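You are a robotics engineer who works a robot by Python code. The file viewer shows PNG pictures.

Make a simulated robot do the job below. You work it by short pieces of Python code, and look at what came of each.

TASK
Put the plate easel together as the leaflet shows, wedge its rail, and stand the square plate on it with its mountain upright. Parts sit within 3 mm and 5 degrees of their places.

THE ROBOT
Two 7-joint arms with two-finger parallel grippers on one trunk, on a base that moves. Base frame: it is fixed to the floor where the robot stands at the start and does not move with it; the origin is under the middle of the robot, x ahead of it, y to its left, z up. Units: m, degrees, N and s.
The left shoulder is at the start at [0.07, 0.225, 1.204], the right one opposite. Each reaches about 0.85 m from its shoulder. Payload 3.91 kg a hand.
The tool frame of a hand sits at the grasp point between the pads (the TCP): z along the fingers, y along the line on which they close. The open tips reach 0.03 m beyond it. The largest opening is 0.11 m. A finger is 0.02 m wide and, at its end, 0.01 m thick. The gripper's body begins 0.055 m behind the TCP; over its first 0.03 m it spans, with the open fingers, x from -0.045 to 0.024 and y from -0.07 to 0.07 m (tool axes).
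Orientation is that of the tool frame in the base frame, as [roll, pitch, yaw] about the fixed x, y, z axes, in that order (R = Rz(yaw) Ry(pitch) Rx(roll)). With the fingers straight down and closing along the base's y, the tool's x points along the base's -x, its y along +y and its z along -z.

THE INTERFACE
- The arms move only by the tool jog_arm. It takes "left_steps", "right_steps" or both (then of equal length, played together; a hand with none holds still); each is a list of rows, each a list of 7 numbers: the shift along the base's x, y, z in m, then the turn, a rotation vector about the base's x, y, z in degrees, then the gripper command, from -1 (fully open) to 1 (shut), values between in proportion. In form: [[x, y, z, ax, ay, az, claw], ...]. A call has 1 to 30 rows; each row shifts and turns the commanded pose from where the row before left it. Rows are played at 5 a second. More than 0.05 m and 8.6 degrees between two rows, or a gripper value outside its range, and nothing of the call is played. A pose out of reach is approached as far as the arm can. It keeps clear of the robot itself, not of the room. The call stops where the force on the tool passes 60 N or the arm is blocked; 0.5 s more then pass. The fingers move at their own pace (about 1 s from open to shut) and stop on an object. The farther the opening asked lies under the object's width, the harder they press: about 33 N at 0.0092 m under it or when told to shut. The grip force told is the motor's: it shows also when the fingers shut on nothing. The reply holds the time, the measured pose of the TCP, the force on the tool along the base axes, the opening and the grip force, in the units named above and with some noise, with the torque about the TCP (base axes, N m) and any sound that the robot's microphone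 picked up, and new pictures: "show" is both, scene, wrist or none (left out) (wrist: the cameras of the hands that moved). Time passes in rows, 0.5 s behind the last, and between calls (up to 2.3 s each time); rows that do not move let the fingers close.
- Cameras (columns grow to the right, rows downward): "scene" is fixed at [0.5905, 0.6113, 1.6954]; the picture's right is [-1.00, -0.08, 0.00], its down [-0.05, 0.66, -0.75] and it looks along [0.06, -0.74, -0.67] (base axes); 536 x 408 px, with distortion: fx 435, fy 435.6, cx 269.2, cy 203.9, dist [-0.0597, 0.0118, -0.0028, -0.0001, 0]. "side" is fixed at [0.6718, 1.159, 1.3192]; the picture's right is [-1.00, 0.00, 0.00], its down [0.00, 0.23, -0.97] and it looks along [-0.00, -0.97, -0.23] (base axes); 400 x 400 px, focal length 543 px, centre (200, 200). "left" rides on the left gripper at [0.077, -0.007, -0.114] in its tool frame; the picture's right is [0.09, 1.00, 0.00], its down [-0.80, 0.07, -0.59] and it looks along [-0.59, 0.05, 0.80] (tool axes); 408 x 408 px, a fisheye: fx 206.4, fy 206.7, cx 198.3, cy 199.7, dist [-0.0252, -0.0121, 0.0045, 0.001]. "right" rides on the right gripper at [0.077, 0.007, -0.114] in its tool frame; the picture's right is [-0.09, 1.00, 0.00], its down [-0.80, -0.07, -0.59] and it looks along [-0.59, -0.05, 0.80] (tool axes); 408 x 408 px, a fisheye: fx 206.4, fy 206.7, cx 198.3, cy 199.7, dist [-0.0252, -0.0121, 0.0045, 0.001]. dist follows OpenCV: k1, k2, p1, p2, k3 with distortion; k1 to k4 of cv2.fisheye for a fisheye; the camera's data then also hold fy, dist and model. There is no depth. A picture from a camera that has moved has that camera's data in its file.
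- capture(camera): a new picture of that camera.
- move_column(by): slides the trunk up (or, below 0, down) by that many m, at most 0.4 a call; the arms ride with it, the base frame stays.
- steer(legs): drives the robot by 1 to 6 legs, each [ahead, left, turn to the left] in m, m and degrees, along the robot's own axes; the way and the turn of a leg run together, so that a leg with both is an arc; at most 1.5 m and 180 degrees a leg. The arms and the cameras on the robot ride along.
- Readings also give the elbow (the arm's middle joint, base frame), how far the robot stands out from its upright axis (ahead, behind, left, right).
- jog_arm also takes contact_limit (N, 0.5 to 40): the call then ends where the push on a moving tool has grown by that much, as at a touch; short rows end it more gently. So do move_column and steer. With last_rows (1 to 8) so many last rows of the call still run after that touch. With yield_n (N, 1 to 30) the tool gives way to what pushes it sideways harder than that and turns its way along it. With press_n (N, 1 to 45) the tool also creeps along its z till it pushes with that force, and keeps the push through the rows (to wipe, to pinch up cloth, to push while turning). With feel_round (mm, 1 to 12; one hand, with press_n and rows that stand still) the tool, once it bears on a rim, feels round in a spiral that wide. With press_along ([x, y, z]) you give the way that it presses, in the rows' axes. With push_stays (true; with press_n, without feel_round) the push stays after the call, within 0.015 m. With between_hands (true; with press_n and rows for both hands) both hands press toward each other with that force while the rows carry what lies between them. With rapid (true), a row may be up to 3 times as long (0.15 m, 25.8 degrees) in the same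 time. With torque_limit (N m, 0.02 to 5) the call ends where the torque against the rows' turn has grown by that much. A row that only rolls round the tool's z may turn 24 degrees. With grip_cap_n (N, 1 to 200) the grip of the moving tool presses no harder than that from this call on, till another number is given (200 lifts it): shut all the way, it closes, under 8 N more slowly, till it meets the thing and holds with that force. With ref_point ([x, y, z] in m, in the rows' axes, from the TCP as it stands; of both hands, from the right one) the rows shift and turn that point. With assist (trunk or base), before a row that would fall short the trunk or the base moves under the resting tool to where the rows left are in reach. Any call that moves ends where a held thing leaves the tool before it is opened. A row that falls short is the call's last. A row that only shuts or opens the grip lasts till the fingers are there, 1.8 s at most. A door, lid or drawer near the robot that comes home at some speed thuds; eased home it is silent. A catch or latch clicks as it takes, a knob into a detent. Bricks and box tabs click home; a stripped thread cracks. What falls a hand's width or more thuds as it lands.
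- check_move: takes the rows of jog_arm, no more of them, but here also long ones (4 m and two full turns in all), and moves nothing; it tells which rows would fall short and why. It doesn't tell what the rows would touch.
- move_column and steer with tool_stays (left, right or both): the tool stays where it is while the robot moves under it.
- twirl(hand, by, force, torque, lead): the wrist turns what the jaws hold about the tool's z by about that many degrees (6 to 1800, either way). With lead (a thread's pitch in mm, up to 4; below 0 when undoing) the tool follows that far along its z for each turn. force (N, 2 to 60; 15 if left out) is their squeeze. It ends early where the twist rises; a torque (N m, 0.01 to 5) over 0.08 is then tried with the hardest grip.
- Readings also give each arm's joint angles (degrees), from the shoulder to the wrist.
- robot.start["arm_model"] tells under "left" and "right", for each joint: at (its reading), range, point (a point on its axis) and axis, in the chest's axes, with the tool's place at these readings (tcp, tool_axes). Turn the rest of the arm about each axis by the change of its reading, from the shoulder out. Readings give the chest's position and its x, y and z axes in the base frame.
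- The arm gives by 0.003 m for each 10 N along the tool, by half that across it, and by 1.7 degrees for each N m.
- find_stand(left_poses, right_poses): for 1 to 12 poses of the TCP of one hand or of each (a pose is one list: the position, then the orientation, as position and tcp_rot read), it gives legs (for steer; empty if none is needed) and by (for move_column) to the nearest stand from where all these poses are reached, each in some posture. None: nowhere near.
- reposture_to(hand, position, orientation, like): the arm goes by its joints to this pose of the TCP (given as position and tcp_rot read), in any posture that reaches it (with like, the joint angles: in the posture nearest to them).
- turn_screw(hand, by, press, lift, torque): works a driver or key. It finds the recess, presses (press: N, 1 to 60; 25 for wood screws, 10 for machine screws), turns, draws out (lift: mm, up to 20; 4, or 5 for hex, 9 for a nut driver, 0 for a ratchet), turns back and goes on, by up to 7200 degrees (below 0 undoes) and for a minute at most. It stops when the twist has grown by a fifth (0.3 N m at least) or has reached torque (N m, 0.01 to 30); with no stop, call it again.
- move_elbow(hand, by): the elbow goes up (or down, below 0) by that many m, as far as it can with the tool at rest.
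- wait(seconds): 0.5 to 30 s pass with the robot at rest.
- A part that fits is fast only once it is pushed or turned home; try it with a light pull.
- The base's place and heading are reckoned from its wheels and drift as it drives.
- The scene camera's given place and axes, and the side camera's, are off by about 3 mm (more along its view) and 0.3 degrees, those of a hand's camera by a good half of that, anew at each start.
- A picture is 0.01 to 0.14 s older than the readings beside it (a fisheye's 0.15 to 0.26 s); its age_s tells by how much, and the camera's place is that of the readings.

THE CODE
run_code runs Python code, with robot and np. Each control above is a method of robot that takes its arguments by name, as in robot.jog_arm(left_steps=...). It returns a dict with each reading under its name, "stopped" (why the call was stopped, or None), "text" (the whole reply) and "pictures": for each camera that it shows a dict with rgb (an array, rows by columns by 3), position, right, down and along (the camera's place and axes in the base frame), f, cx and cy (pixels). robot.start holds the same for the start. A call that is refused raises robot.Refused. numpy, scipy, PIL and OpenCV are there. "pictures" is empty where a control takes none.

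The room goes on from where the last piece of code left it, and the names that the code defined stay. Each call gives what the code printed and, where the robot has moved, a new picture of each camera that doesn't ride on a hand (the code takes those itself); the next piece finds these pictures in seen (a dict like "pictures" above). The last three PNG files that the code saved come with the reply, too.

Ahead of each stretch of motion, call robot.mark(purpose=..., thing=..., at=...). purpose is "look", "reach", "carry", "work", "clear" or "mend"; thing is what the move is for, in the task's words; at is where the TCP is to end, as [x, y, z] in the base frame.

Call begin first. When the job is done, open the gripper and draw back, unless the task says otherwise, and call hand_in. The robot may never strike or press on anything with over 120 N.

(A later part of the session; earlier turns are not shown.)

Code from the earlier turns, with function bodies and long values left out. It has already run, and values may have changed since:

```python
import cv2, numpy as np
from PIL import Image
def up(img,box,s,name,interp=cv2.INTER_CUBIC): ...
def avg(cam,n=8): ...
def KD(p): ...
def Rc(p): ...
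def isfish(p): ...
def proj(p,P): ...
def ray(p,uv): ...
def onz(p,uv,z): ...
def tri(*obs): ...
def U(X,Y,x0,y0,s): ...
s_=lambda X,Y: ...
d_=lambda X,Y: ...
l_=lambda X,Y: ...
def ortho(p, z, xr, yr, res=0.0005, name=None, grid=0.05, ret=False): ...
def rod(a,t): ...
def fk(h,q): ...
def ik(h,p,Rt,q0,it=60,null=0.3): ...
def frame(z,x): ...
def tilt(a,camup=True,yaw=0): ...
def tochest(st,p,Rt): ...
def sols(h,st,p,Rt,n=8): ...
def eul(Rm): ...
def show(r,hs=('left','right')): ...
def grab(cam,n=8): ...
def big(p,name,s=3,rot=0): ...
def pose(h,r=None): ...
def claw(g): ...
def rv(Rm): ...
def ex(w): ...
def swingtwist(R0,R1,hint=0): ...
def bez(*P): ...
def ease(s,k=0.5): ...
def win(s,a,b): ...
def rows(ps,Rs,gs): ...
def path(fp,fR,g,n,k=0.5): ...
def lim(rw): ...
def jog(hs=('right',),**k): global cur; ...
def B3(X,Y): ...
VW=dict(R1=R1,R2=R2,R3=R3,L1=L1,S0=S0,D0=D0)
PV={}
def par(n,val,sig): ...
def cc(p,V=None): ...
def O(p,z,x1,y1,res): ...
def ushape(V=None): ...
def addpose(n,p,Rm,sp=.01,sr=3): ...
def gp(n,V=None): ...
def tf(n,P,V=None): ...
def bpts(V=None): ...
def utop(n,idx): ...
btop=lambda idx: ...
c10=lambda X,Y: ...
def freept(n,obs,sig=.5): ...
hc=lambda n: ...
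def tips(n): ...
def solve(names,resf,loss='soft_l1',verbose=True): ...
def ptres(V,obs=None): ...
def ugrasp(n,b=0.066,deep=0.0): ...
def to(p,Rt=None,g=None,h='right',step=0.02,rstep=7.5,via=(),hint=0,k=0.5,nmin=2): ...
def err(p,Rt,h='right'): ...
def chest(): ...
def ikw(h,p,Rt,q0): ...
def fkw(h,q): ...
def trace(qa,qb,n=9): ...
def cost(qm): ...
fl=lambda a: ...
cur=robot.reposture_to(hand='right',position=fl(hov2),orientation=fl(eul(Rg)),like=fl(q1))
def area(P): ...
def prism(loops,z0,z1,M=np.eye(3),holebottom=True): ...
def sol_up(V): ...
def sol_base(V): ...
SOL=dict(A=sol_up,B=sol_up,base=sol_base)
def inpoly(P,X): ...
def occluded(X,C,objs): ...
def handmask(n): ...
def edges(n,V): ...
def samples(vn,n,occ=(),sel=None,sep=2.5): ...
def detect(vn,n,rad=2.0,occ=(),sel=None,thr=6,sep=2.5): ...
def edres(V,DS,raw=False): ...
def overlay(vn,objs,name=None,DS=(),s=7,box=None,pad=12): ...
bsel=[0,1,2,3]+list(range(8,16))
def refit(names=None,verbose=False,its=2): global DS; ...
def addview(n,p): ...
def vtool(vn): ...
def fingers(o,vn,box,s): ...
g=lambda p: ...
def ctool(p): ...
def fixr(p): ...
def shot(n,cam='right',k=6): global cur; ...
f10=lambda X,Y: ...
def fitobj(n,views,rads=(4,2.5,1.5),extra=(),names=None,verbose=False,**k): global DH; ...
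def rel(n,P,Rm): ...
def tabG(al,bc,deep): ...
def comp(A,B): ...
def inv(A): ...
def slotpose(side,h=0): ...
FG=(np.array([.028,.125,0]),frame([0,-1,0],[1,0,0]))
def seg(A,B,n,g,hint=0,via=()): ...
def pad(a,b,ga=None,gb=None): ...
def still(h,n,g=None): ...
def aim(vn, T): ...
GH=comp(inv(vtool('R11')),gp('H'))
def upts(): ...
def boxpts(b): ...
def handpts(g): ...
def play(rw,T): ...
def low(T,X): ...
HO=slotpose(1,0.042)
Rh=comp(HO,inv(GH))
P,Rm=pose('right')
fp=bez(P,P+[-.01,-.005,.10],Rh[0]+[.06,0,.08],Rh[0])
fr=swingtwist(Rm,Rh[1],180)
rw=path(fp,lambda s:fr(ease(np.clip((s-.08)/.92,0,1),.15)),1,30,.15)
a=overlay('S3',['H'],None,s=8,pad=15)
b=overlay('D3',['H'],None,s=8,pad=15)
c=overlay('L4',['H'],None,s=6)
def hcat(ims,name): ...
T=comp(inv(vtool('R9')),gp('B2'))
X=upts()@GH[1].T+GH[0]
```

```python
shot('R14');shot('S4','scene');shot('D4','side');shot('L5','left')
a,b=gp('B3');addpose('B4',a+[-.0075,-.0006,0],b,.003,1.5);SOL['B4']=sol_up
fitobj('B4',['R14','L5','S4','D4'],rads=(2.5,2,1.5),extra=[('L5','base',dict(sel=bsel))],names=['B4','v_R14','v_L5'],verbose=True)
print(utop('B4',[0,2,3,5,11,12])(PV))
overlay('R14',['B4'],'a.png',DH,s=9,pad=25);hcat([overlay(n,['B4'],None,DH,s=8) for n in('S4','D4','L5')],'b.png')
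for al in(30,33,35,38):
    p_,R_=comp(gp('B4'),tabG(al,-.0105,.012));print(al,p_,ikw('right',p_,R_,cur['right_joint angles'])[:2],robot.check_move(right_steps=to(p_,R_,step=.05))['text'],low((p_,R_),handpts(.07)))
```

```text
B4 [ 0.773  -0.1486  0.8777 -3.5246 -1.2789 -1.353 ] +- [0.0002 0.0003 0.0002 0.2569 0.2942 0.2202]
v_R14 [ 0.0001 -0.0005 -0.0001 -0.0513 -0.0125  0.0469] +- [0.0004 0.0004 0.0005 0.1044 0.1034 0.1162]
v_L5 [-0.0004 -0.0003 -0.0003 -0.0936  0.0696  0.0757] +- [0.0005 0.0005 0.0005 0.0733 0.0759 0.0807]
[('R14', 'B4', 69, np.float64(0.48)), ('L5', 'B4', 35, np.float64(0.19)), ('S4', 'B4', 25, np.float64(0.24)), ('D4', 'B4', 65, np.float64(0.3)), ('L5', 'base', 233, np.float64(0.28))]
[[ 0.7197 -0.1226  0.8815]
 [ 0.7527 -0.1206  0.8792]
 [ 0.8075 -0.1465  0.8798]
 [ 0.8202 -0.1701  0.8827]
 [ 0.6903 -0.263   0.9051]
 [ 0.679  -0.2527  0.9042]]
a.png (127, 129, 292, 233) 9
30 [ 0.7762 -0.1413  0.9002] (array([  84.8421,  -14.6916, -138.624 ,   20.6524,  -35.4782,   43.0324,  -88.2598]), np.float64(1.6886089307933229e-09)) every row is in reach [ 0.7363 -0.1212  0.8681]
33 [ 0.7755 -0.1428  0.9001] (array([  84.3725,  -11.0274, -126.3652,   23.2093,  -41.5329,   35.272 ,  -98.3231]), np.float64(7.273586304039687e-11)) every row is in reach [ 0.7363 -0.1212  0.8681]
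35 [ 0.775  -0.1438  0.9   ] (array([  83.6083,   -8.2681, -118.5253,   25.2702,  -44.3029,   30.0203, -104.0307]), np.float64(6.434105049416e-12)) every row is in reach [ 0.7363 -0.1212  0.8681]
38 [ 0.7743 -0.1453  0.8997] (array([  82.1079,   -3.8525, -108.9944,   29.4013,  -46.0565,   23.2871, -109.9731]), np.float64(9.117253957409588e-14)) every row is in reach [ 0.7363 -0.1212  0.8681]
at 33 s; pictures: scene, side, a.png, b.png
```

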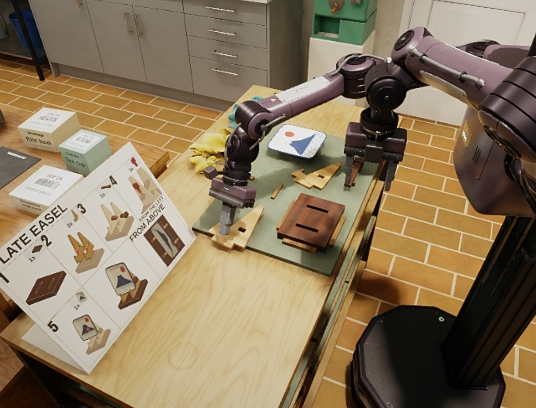

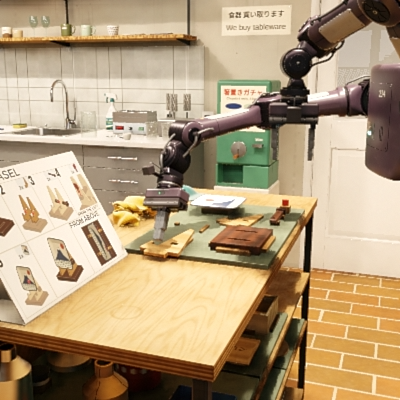

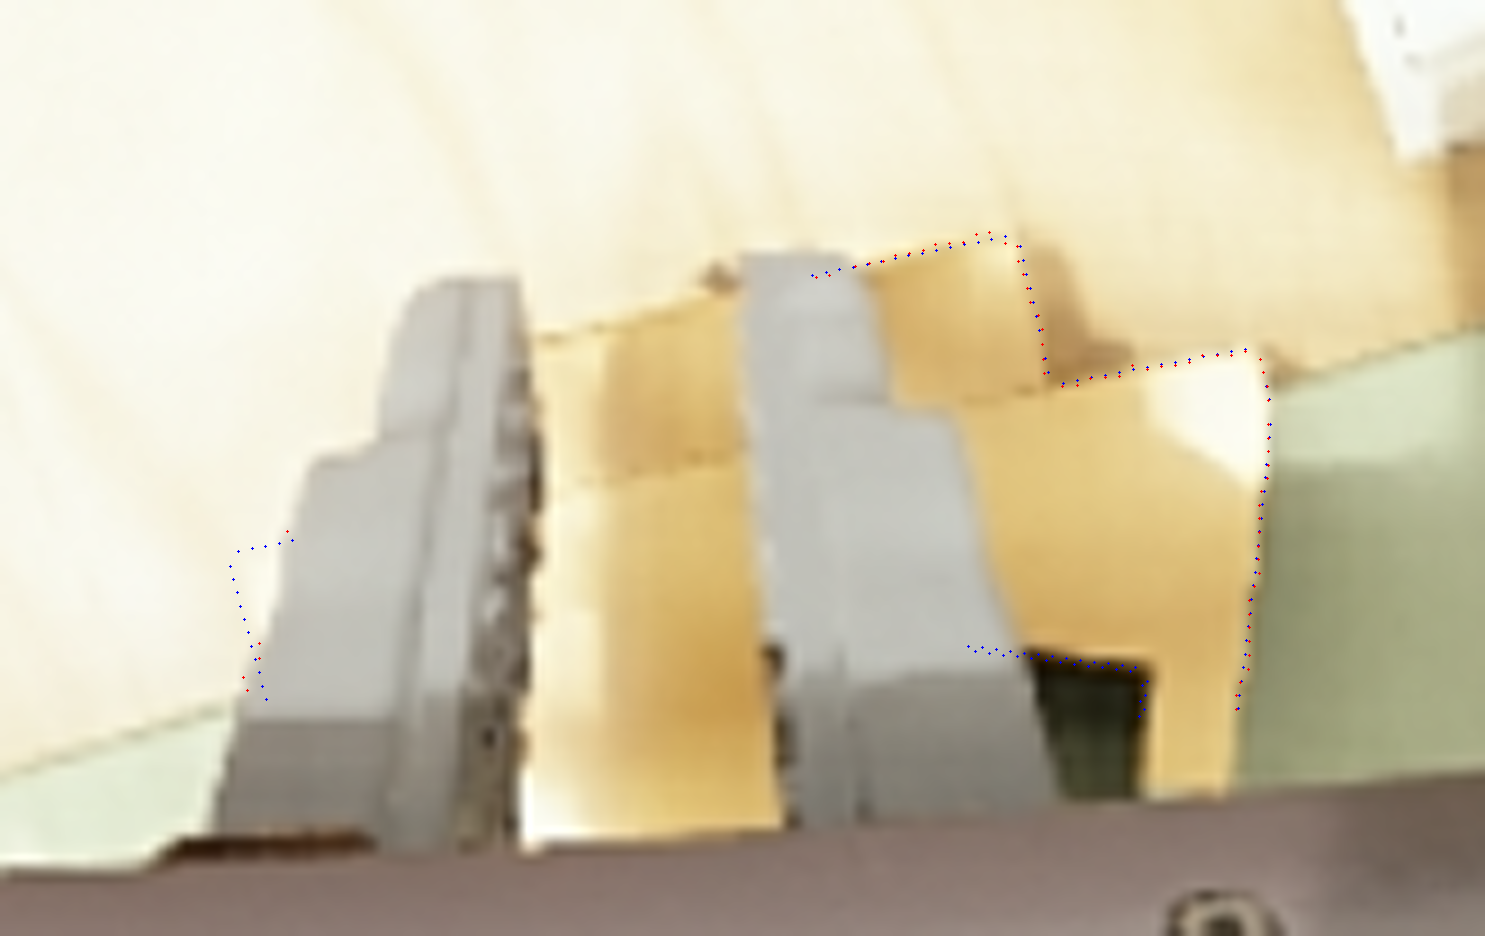

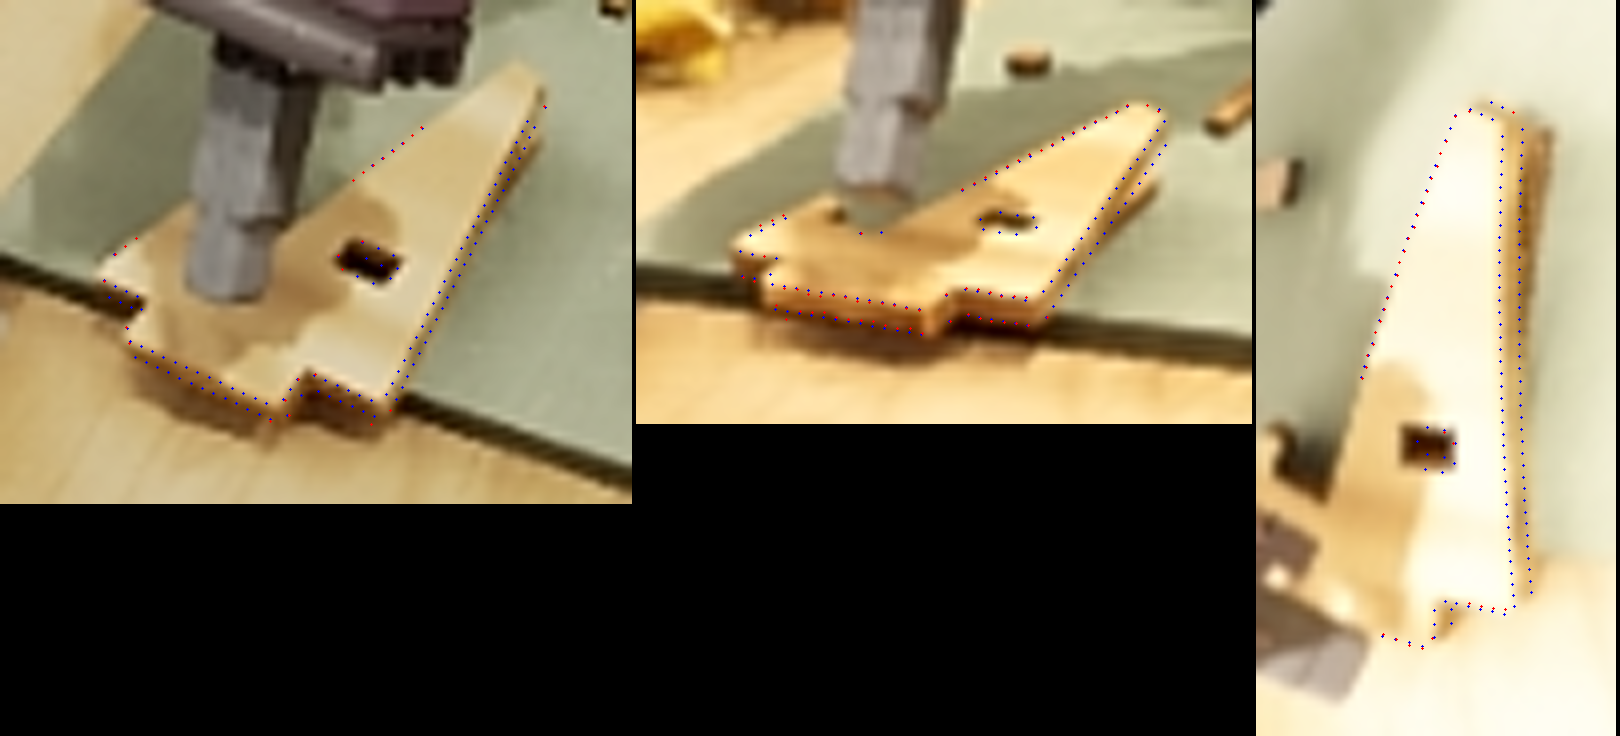

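```python
TG=tabG(32,-.0105,.0135);Rp=comp(gp('B4'),TG);T=aim('R14',Rp);P,Rm=pose('right')
robot.mark(purpose='mend',thing='the left upright, by its tab',at=fl(T[0]))
rw=to(T[0]+[0,0,.02],T[1],lambda s:claw(.074),step=.008,nmin=5);print(lim(rw))
jog(right_steps=rw,grip_cap_n=200);shot('R15')
addpose('H',*gp('B4'),.0005,.5);fitobj('H',['R15'],names=['H','v_R15'],verbose=True)
T=aim('R15',comp(gp('H'),TG))
if cur['right_finger_gap']>.071:
    jog(right_steps=to(*T,step=.007),contact_limit=4);shot('R16');err(*T)
    addpose('H',*gp('H'),.0003,.3);fitobj('H',['R16'],names=['H','v_R16'],verbose=True)
    P,Rm=comp(inv(gp('H')),vtool('R16'));print('corner in part',(P+Rm@[-.01,0,.03])*1e3,rv(Rm@TG[1].T))
    overlay('R16',['H'],'a.png',DH,s=9,pad=25);shot('D5','side');up(VW['D5']['rgb'],(125,222,205,265),14,'b.png')
```

```text
(5, np.float64(0.0056), np.float64(3.54))
t 34.6 stopped None
right [0.7764, -0.1429, 0.9201] [179.4, -22.6, 64.4] F [0.4, 0.5, -0.1] T [-0.01, -0.02, 0.0] gap 0.0736 0.0 q [83.8, -14.3, -117.7, 14.8, -53.0, 32.7, -109.8]
["right joints allow a turn about the tool's z of: [280.0, -100.0]"]
H [ 0.7733 -0.1487  0.8774 -0.0568 -0.0467 -0.0818] +- [0.0004 0.0004 0.0004 0.4969 0.4984 0.3777]
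v_R15 [-0.0004  0.0002 -0.0004  0.0215  0.0515  0.0079] +- [0.0004 0.0004 0.0005 0.1091 0.1084 0.1185]
[('R15', 'H', 68, np.float64(0.47))]
t 36.0 stopped None
right [0.7736, -0.1443, 0.897] [179.1, -22.6, 65.0] F [0.2, -0.2, -0.8] T [0.0, -0.03, 0.0] gap 0.0736 0.0 q [83.6, -11.8, -122.8, 21.3, -46.0, 32.9, -102.9]
["right joints allow a turn about the tool's z of: [280.0, -100.0]"]
err mm [-1.2  0.4 -0.8] deg [ 0.   -0.12  0.18]
H [ 0.7733 -0.1486  0.8773 -0.0236  0.0201  0.1613] +- [0.0003 0.0003 0.0003 0.2992 0.2995 0.2538]
v_R16 [-0.0001  0.0003 -0.0004  0.0296  0.0129 -0.0252] +- [0.0004 0.0004 0.0004 0.1088 0.1079 0.1172]
[('R16', 'H', 75, np.float64(0.54))]
corner in part [  0.8182 -10.25    -9.6492] [-0.0677  0.1547 -0.0302]
a.png (129, 143, 268, 220) 9
at 36 s; pictures: scene, side, a.png, b.png
```

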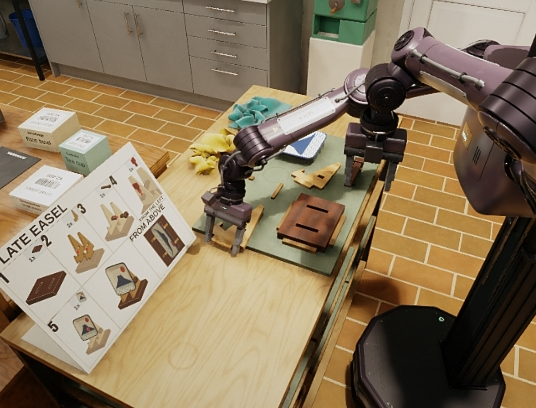

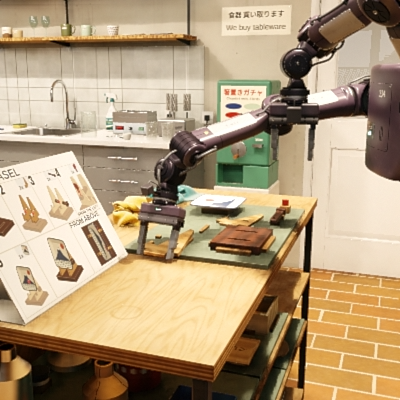

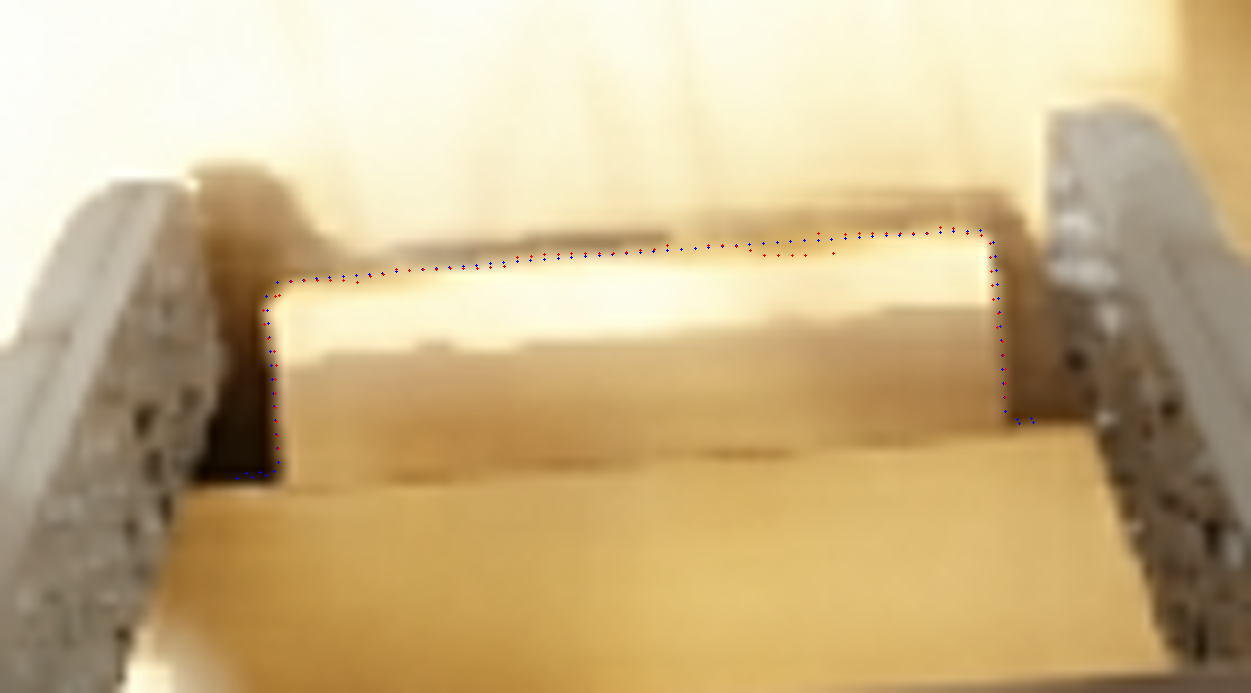

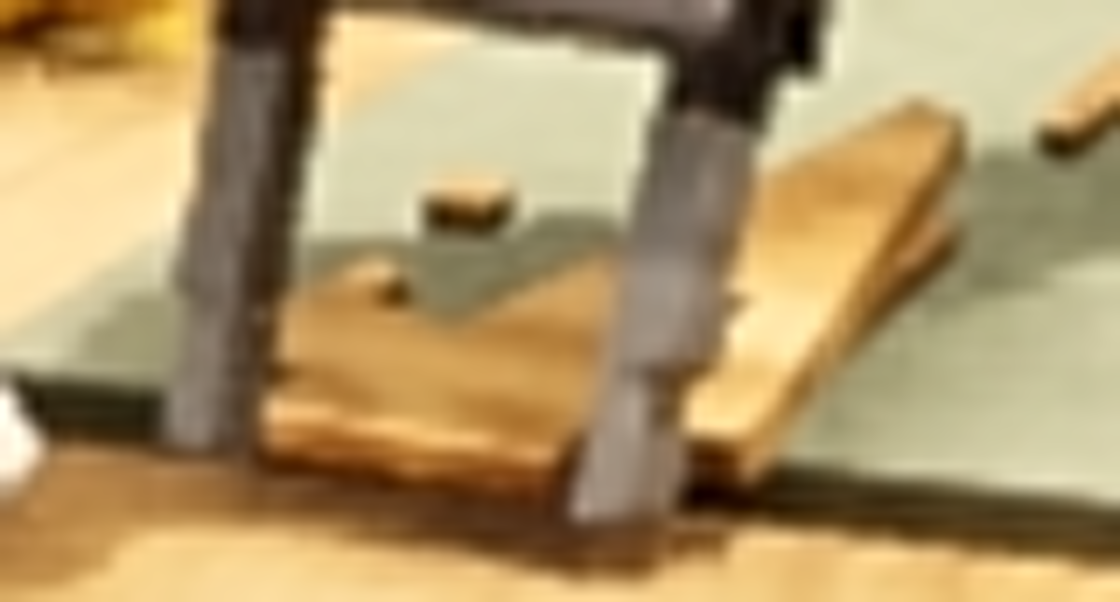

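```python
GH=comp(inv(vtool('R16')),gp('H'));GH=(GH[0]*[1,0,1],GH[1])
jog(right_steps=[[0]*6+[1]]);shot('D6','side');shot('R17')
if abs(cur['right_finger_gap']-.059)<.003:
    jog(right_steps=[[-.001,-.0005,.003,0,0,0,1]]*4);shot('D7','side');shot('R18');shot('S5','scene');shot('L6','left')
    addpose('H',*comp(vtool('R18'),GH),.002,3)
    hcat([overlay(n,['H'],None,s=8) for n in('S5','D7','L6')],'c.png')
    Image.fromarray(np.vstack([up(VW[n]['rgb'],(125,217,205,265),14,'a.png') for n in('D6','D7')])).save('a.png')
    Image.fromarray(np.vstack([up(VW[n]['rgb'],(129,143,268,225),8,'b.png') for n in('R17','R18')])).save('b.png')
```

```text
t 37.6 stopped None
right [0.7734, -0.1446, 0.8959] [178.9, -22.5, 65.3] F [0.3, -0.1, -0.4] T [0.0, 0.02, 0.0] gap 0.059 32.6 q [83.6, -11.7, -122.6, 21.4, -46.1, 32.7, -103.2]
["right joints allow a turn about the tool's z of: [280.0, -100.0]"]
t 39.5 stopped None
right [0.7722, -0.1453, 0.9099] [179.0, -22.5, 65.2] F [-0.3, 0.1, 0.7] T [0.02, -0.01, 0.0] gap 0.059 32.7 q [85.8, -8.7, -119.0, 26.9, -48.2, 29.4, -103.9]
["right joints allow a turn about the tool's z of: [290.0, -100.0]"]
at 40 s; pictures: scene, side, c.png, a.png, b.png
```

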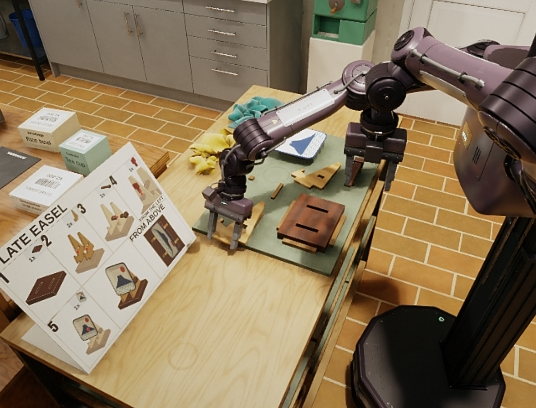

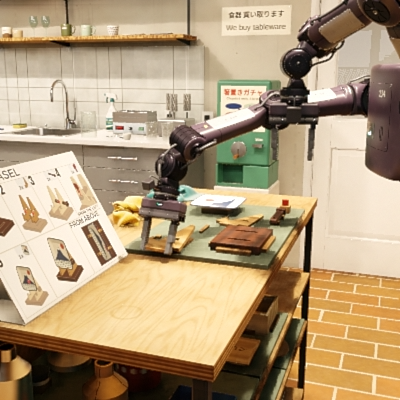

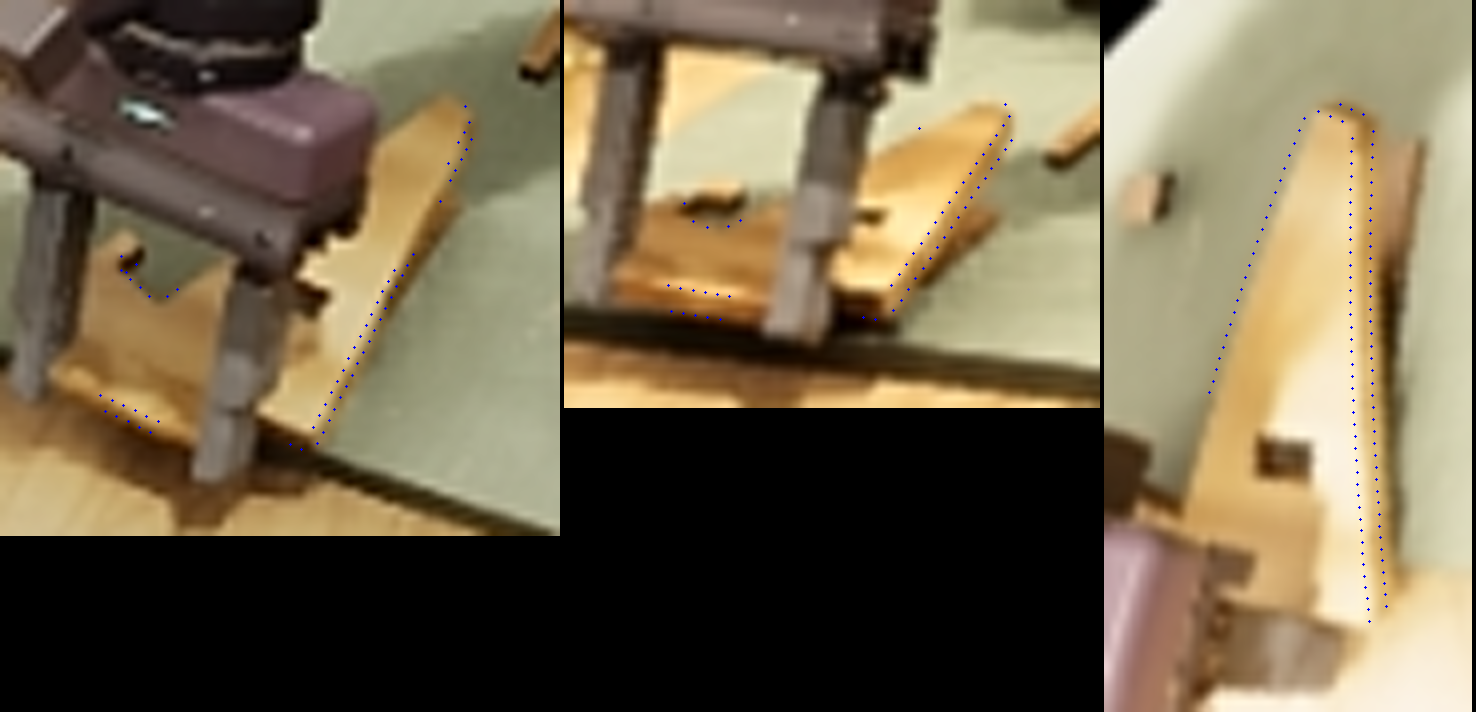

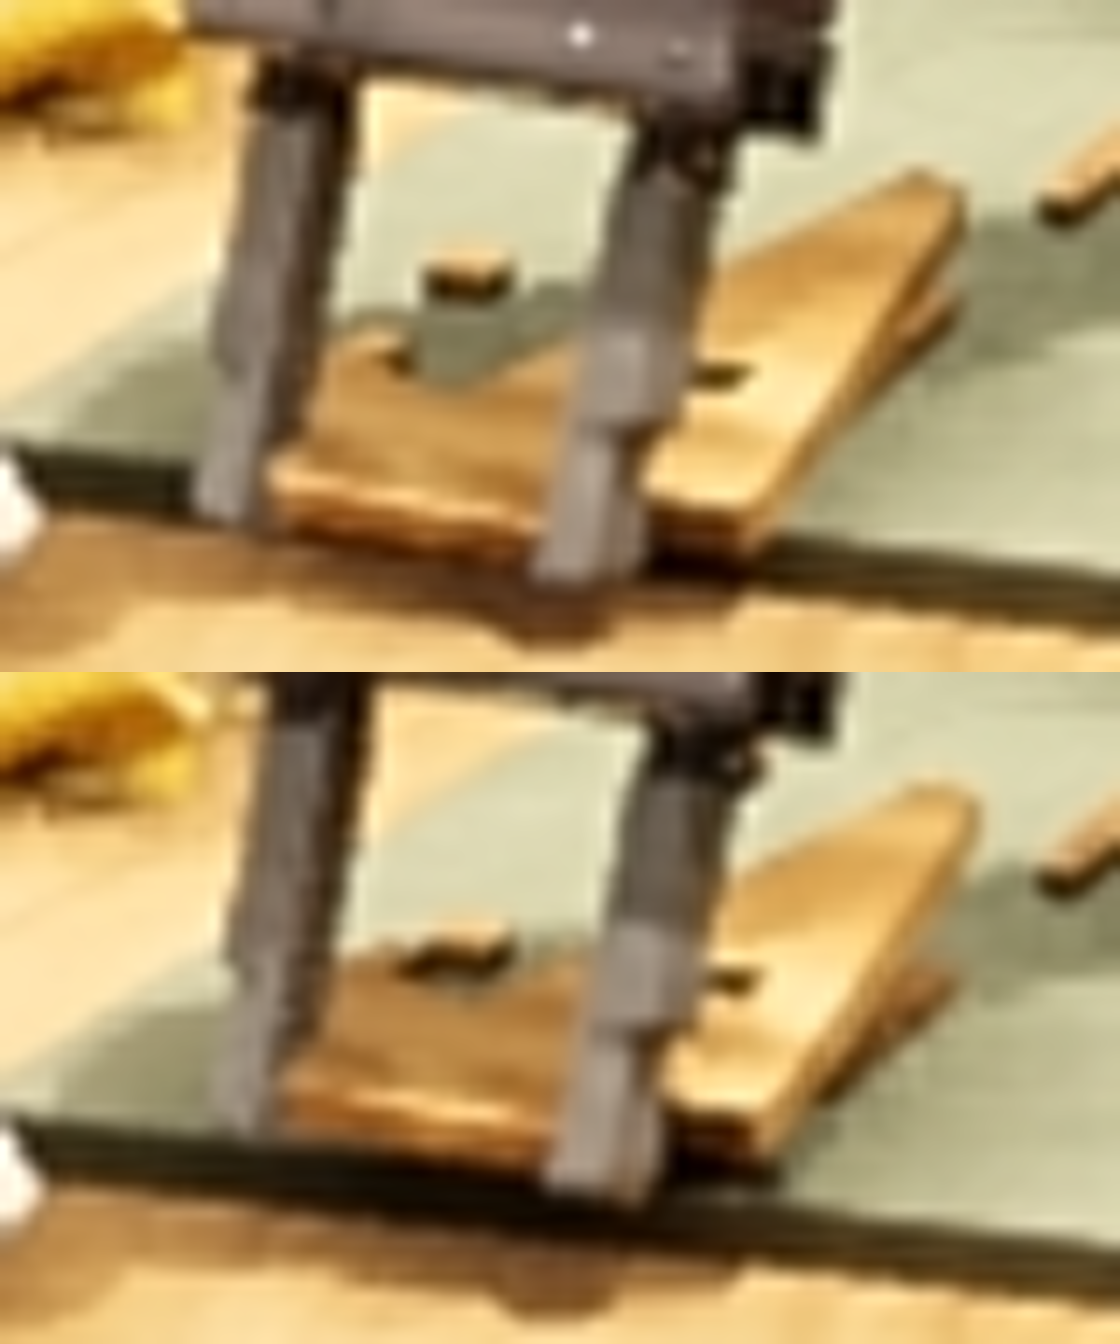

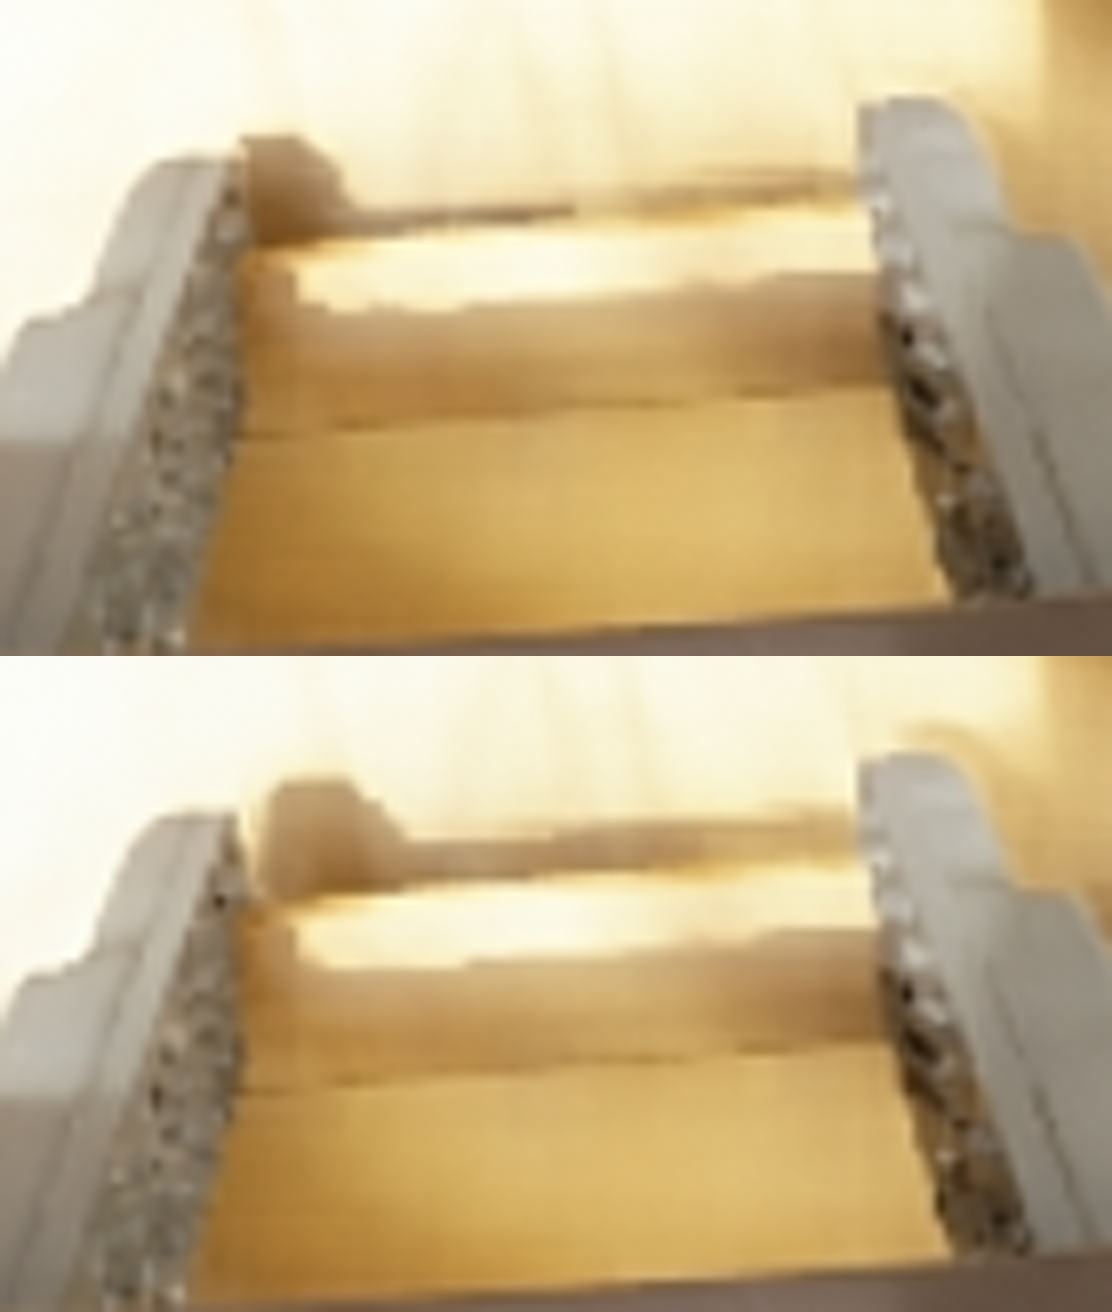

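```python
HO=slotpose(1,0.046);Rh=comp(HO,inv(GH));P,Rm=pose('right')
fp=bez(P,P+[-.015,-.008,.07],Rh[0]+[.06,0,.05],Rh[0]);fr=swingtwist(Rm,Rh[1],180)
rw=path(fp,lambda s:fr(ease(np.clip((s-.05)/.95,0,1),.15)),1,30,.15);print(lim(rw))
Lh=comp(HO,FG);La=(Lh[0]+[0,0,.085],Lh[1]);pl,Rl=pose('left');fRl=swingtwist(Rl,La[1],-80)
Lr=path(lambda s:bez(pl,[.53,-.05,1.19],La[0]+[0,.05,.04],La[0])(s**1.3),fRl,lambda s:claw(.07-.032*s),30,.3)
for T,TL in list(zip(play(rw,(P,Rm)),play(Lr,(pl,Rl))))[::3]:
    tip=comp(T,GH)[0]+comp(T,GH)[1]@[.03,.14,0];print(T[0],'part',low(comp(T,GH),upts())[2].round(3),'hand',low(T,handpts(.06)),'tip',tip,'left tips-tip',TL[0]-[0,0,.03]-tip)
c=robot.check_move(left_steps=Lr,right_steps=rw)['text'];print(c)
if c.startswith('every'):
    robot.mark(purpose='carry',thing='the left upright of the easel',at=fl(Rh[0]))
    jog(('left','right'),left_steps=Lr,right_steps=rw)
    shot('R19');shot('S6','scene');shot('D8','side');shot('L7','left')
    addpose('H',*comp(vtool('R19'),GH),.002,2)
    hcat([overlay(n,['H','base'],None,s=7) for n in('S6','D8')],'a.png');overlay('R19',['H','base'],'b.png');overlay('L7',['H','base'],'c.png')
```

```text
(30, np.float64(0.0103), np.float64(7.28))
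[ 0.773  -0.1452  0.9099] part 0.882 hand [ 0.7382 -0.1265  0.8777] tip [ 0.6848 -0.2632  0.9126] left tips-tip [-0.2351  0.1642  0.2089]
[ 0.7661 -0.1484  0.9272] part 0.899 hand [ 0.8011 -0.1659  0.8945] tip [ 0.6666 -0.2572  0.9283] left tips-tip [-0.2083  0.1629  0.1973]
[ 0.7529 -0.1539  0.9427] part 0.909 hand [ 0.7795 -0.1755  0.9049] tip [ 0.6291 -0.234   0.944 ] left tips-tip [-0.1559  0.1455  0.1881]
[ 0.7336 -0.1615  0.9555] part 0.914 hand [ 0.7489 -0.1837  0.9122] tip [ 0.593  -0.2049  0.9654] left tips-tip [-0.1009  0.1191  0.174 ]
[ 0.7092 -0.1705  0.9648] part 0.917 hand [ 0.7114 -0.1887  0.9172] tip [ 0.5647 -0.1746  0.9937] left tips-tip [-0.0514  0.0857  0.1522]
[ 0.6814 -0.1802  0.9701] part 0.921 hand [ 0.6705 -0.1894  0.9212] tip [ 0.5487 -0.1503  1.027 ] left tips-tip [-0.0141  0.0511  0.1234]
[ 0.652  -0.1896  0.9713] part 0.926 hand [ 0.6465 -0.1974  0.9212] tip [ 0.5457 -0.1385  1.0599] left tips-tip [0.0084 0.0221 0.0919]
[ 0.623  -0.1978  0.9685] part 0.932 hand [ 0.6061 -0.1948  0.9205] tip [ 0.553  -0.1414  1.0853] left tips-tip [0.0171 0.0032 0.064 ]
[ 0.5965 -0.2041  0.9619] part 0.933 hand [ 0.5714 -0.1897  0.9199] tip [ 0.5657 -0.1564  1.098 ] left tips-tip [ 0.0157 -0.0049  0.0451]
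[ 0.5738 -0.2079  0.9523] part 0.931 hand [ 0.5442 -0.1834  0.9187] tip [ 0.5793 -0.1777  1.0964] left tips-tip [ 0.0082 -0.0045  0.0374]
[ 0.5559 -0.2092  0.9403] part 0.927 hand [ 0.5361 -0.3411  0.9044] tip [ 0.5912 -0.1993  1.0831] left tips-tip [-0.0019  0.0007  0.04  ]
every row is in reach
t 46.8 stopped None
left [0.5878, -0.1988, 1.1533] [-179.8, 0.0, -19.3] F [-0.1, -0.1, 0.3] T [-0.01, 0.02, -0.01] gap 0.0369 0.1 q [131.7, 2.0, -117.9, 80.7, -72.0, 44.9, -33.7]
right [0.5535, -0.2102, 0.9392] [179.4, 57.8, -109.9] F [0.2, -0.3, -0.3] T [0.02, 0.02, -0.02] gap 0.059 33.3 q [35.0, 50.9, -56.6, 111.4, -36.5, -3.1, 51.2]
["left joints allow a turn about the tool's z of: [170.0, -210.0]", "right joints allow a turn about the tool's z of: [140.0, -240.0]"]
b.png (0, 0, 372, 185) 4
c.png (159, 73, 280, 175) 7
at 47 s; pictures: scene, side, a.png, b.png, c.png
```

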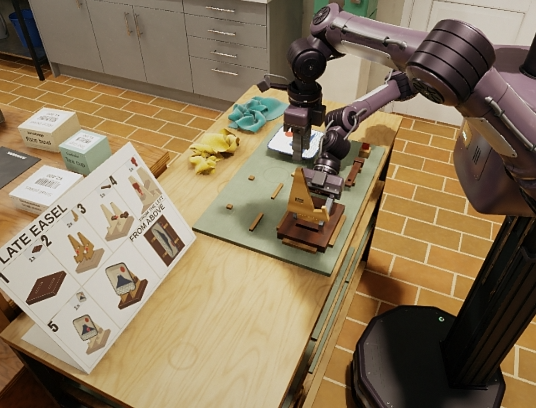

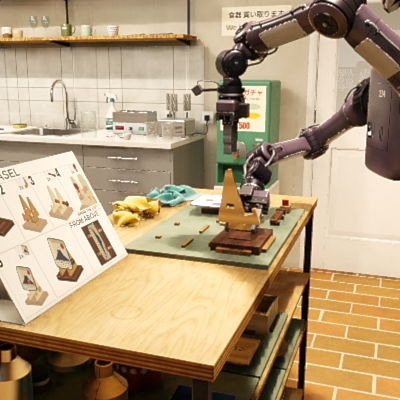

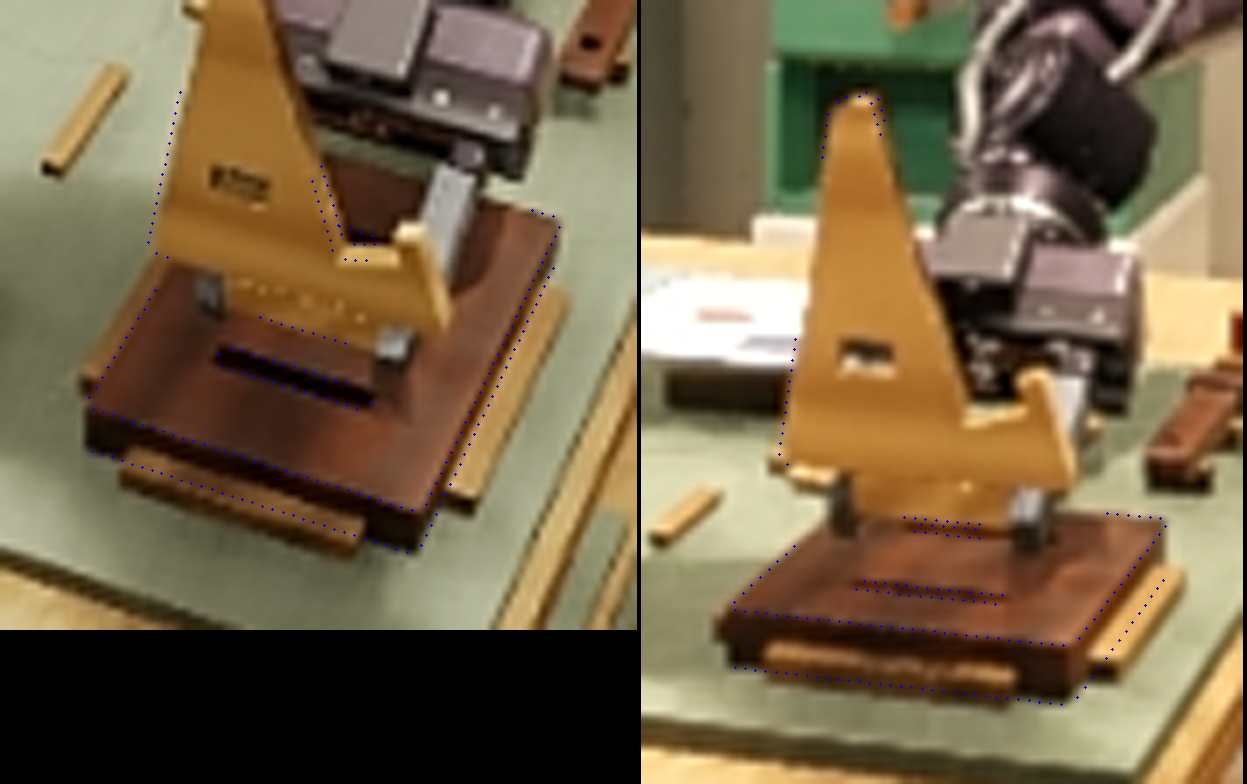

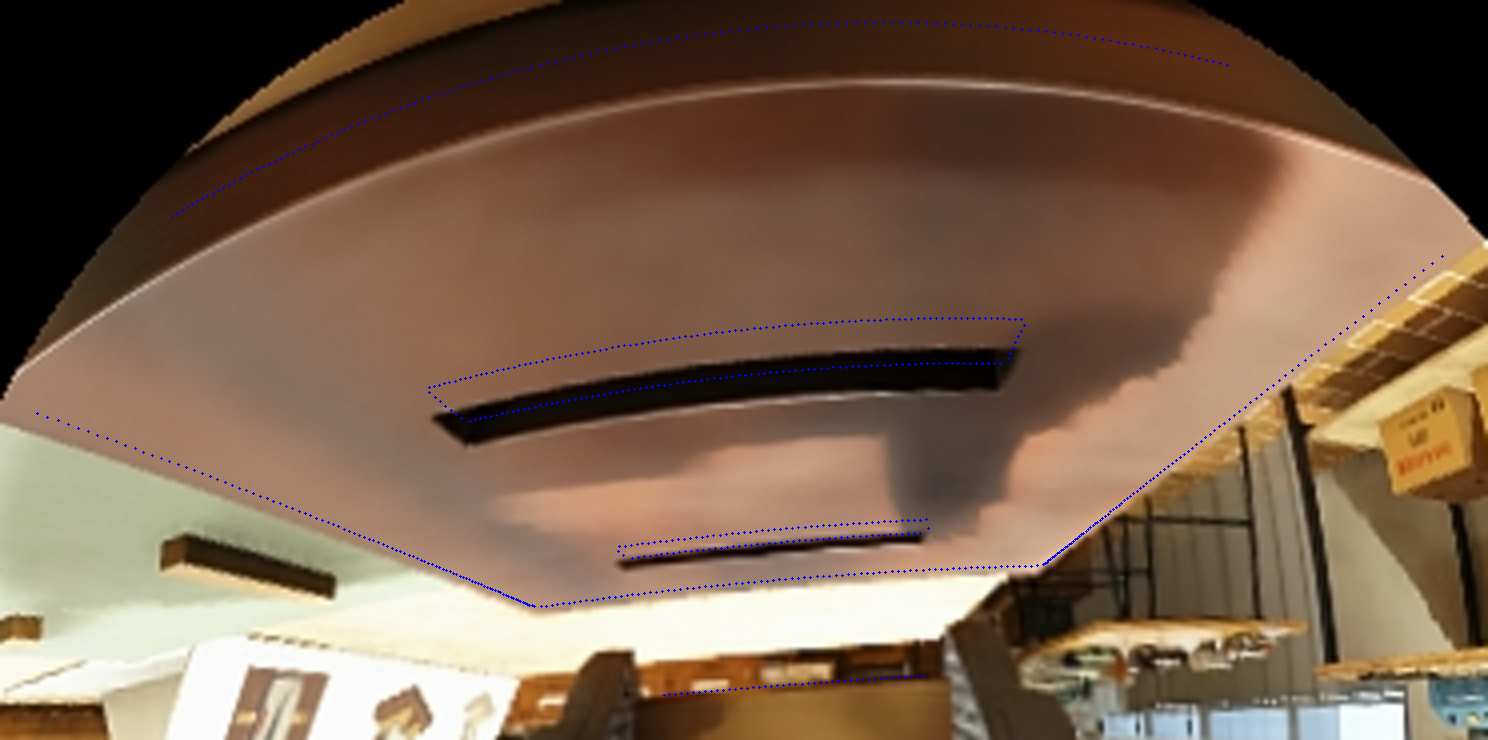

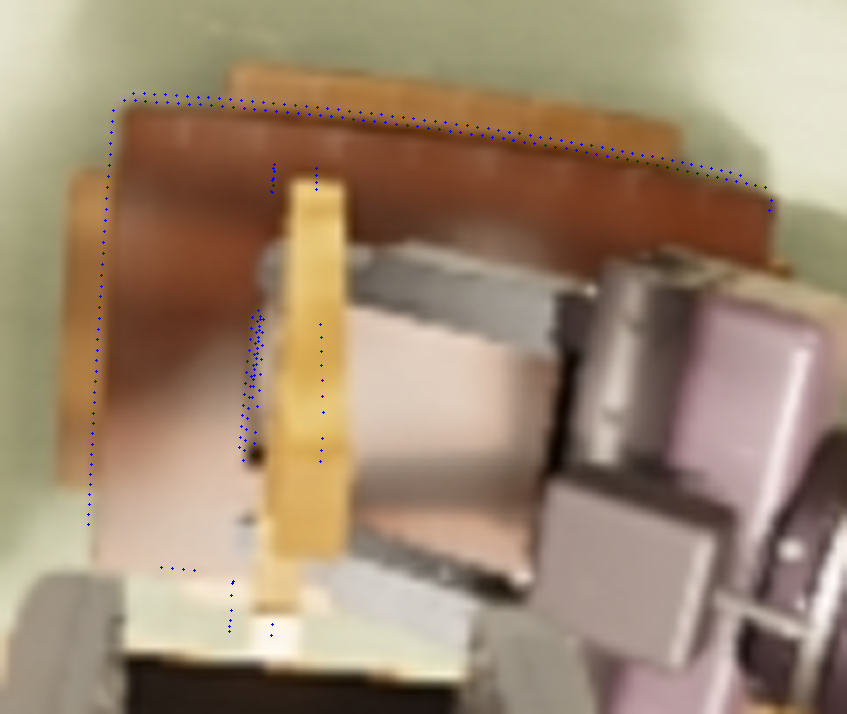

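```python
T=comp(gp('H'),FG);Lr=to(*T,h='left',step=.02,k=1)+still('left',1);print(lim(Lr),robot.check_move(left_steps=Lr)['text'])
robot.mark(purpose='reach',thing='the left upright, by its spire',at=fl(T[0]))
jog(('left','right'),left_steps=Lr)
shot('R20');shot('S7','scene');shot('D9','side');shot('L8','left')
VW['R20']['r']=cur
addpose('H',*comp(vtool('R20'),GH),.0015,1.5)
fitobj('H',['R20','L8','S7','D9'],rads=(4,2.5,1.5),extra=[('R20','base',dict(sel=bsel)),('L8','base',dict(sel=[0,1,3],occ=['H']))],names=['H','v_R20','v_L8'],verbose=True)
a,b=comp(inv(gp('H')),vtool('L8'));print('left in part',a*1e3,rv(b@FG[1].T))
hcat([overlay(n,['H','base'],None,DH,s=7) for n in('S7','D9')],'a.png');overlay('R20',['H','base'],'b.png',DH,box=(0,0,372,235));overlay('L8',['H','base'],'c.png',DH,pad=25);
```

```text
(8, np.float64(0.0182), np.float64(0.06)) every row is in reach
t 48.5 stopped None
left [0.5897, -0.1981, 1.0682] [179.8, -0.1, -19.7] F [0.0, -0.5, -0.3] T [-0.02, 0.0, 0.0] gap 0.0369 0.1 q [122.1, 3.6, -119.0, 84.8, -66.0, 34.3, -29.4]
right [0.5537, -0.2106, 0.9396] [179.5, 57.8, -109.9] F [0.5, 1.5, -0.7] T [-0.02, 0.04, -0.02] gap 0.059 33.3 q [35.0, 50.9, -56.6, 111.5, -36.4, -3.2, 51.2]
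["left joints allow a turn about the tool's z of: [160.0, -210.0]"]
H [ 0.5607 -0.1902  0.9413 -0.2471  0.4658  0.3815] +- [0.0004 0.0003 0.0002 0.1796 0.3588 0.2419]
v_R20 [-0.001  -0.0017  0.0001 -0.2805 -0.1735 -0.0759] +- [0.0002 0.0002 0.0005 0.0676 0.0933 0.0848]
v_L8 [-0.0003  0.0003 -0.0001  0.0605  0.047   0.1143] +- [0.0004 0.0005 0.0005 0.0831 0.0871 0.1021]
[('R20', 'H', 44, np.float64(0.75)), ('L8', 'H', 40, np.float64(0.41)), ('S7', 'H', 25, np.float64(0.18)), ('D9', 'H', 22, np.float64(0.34)), ('R20', 'base', 301, np.float64(0.58)), ('L8', 'base', 43, np.float64(0.18))]
left in part [ 28.3691 126.7951  -2.7553] [ 0.2505 -0.5419  0.2778]
b.png (0, 0, 372, 235) 4
c.png (142, 66, 313, 229) 7
at 49 s; pictures: scene, side, a.png, b.png, c.png
```

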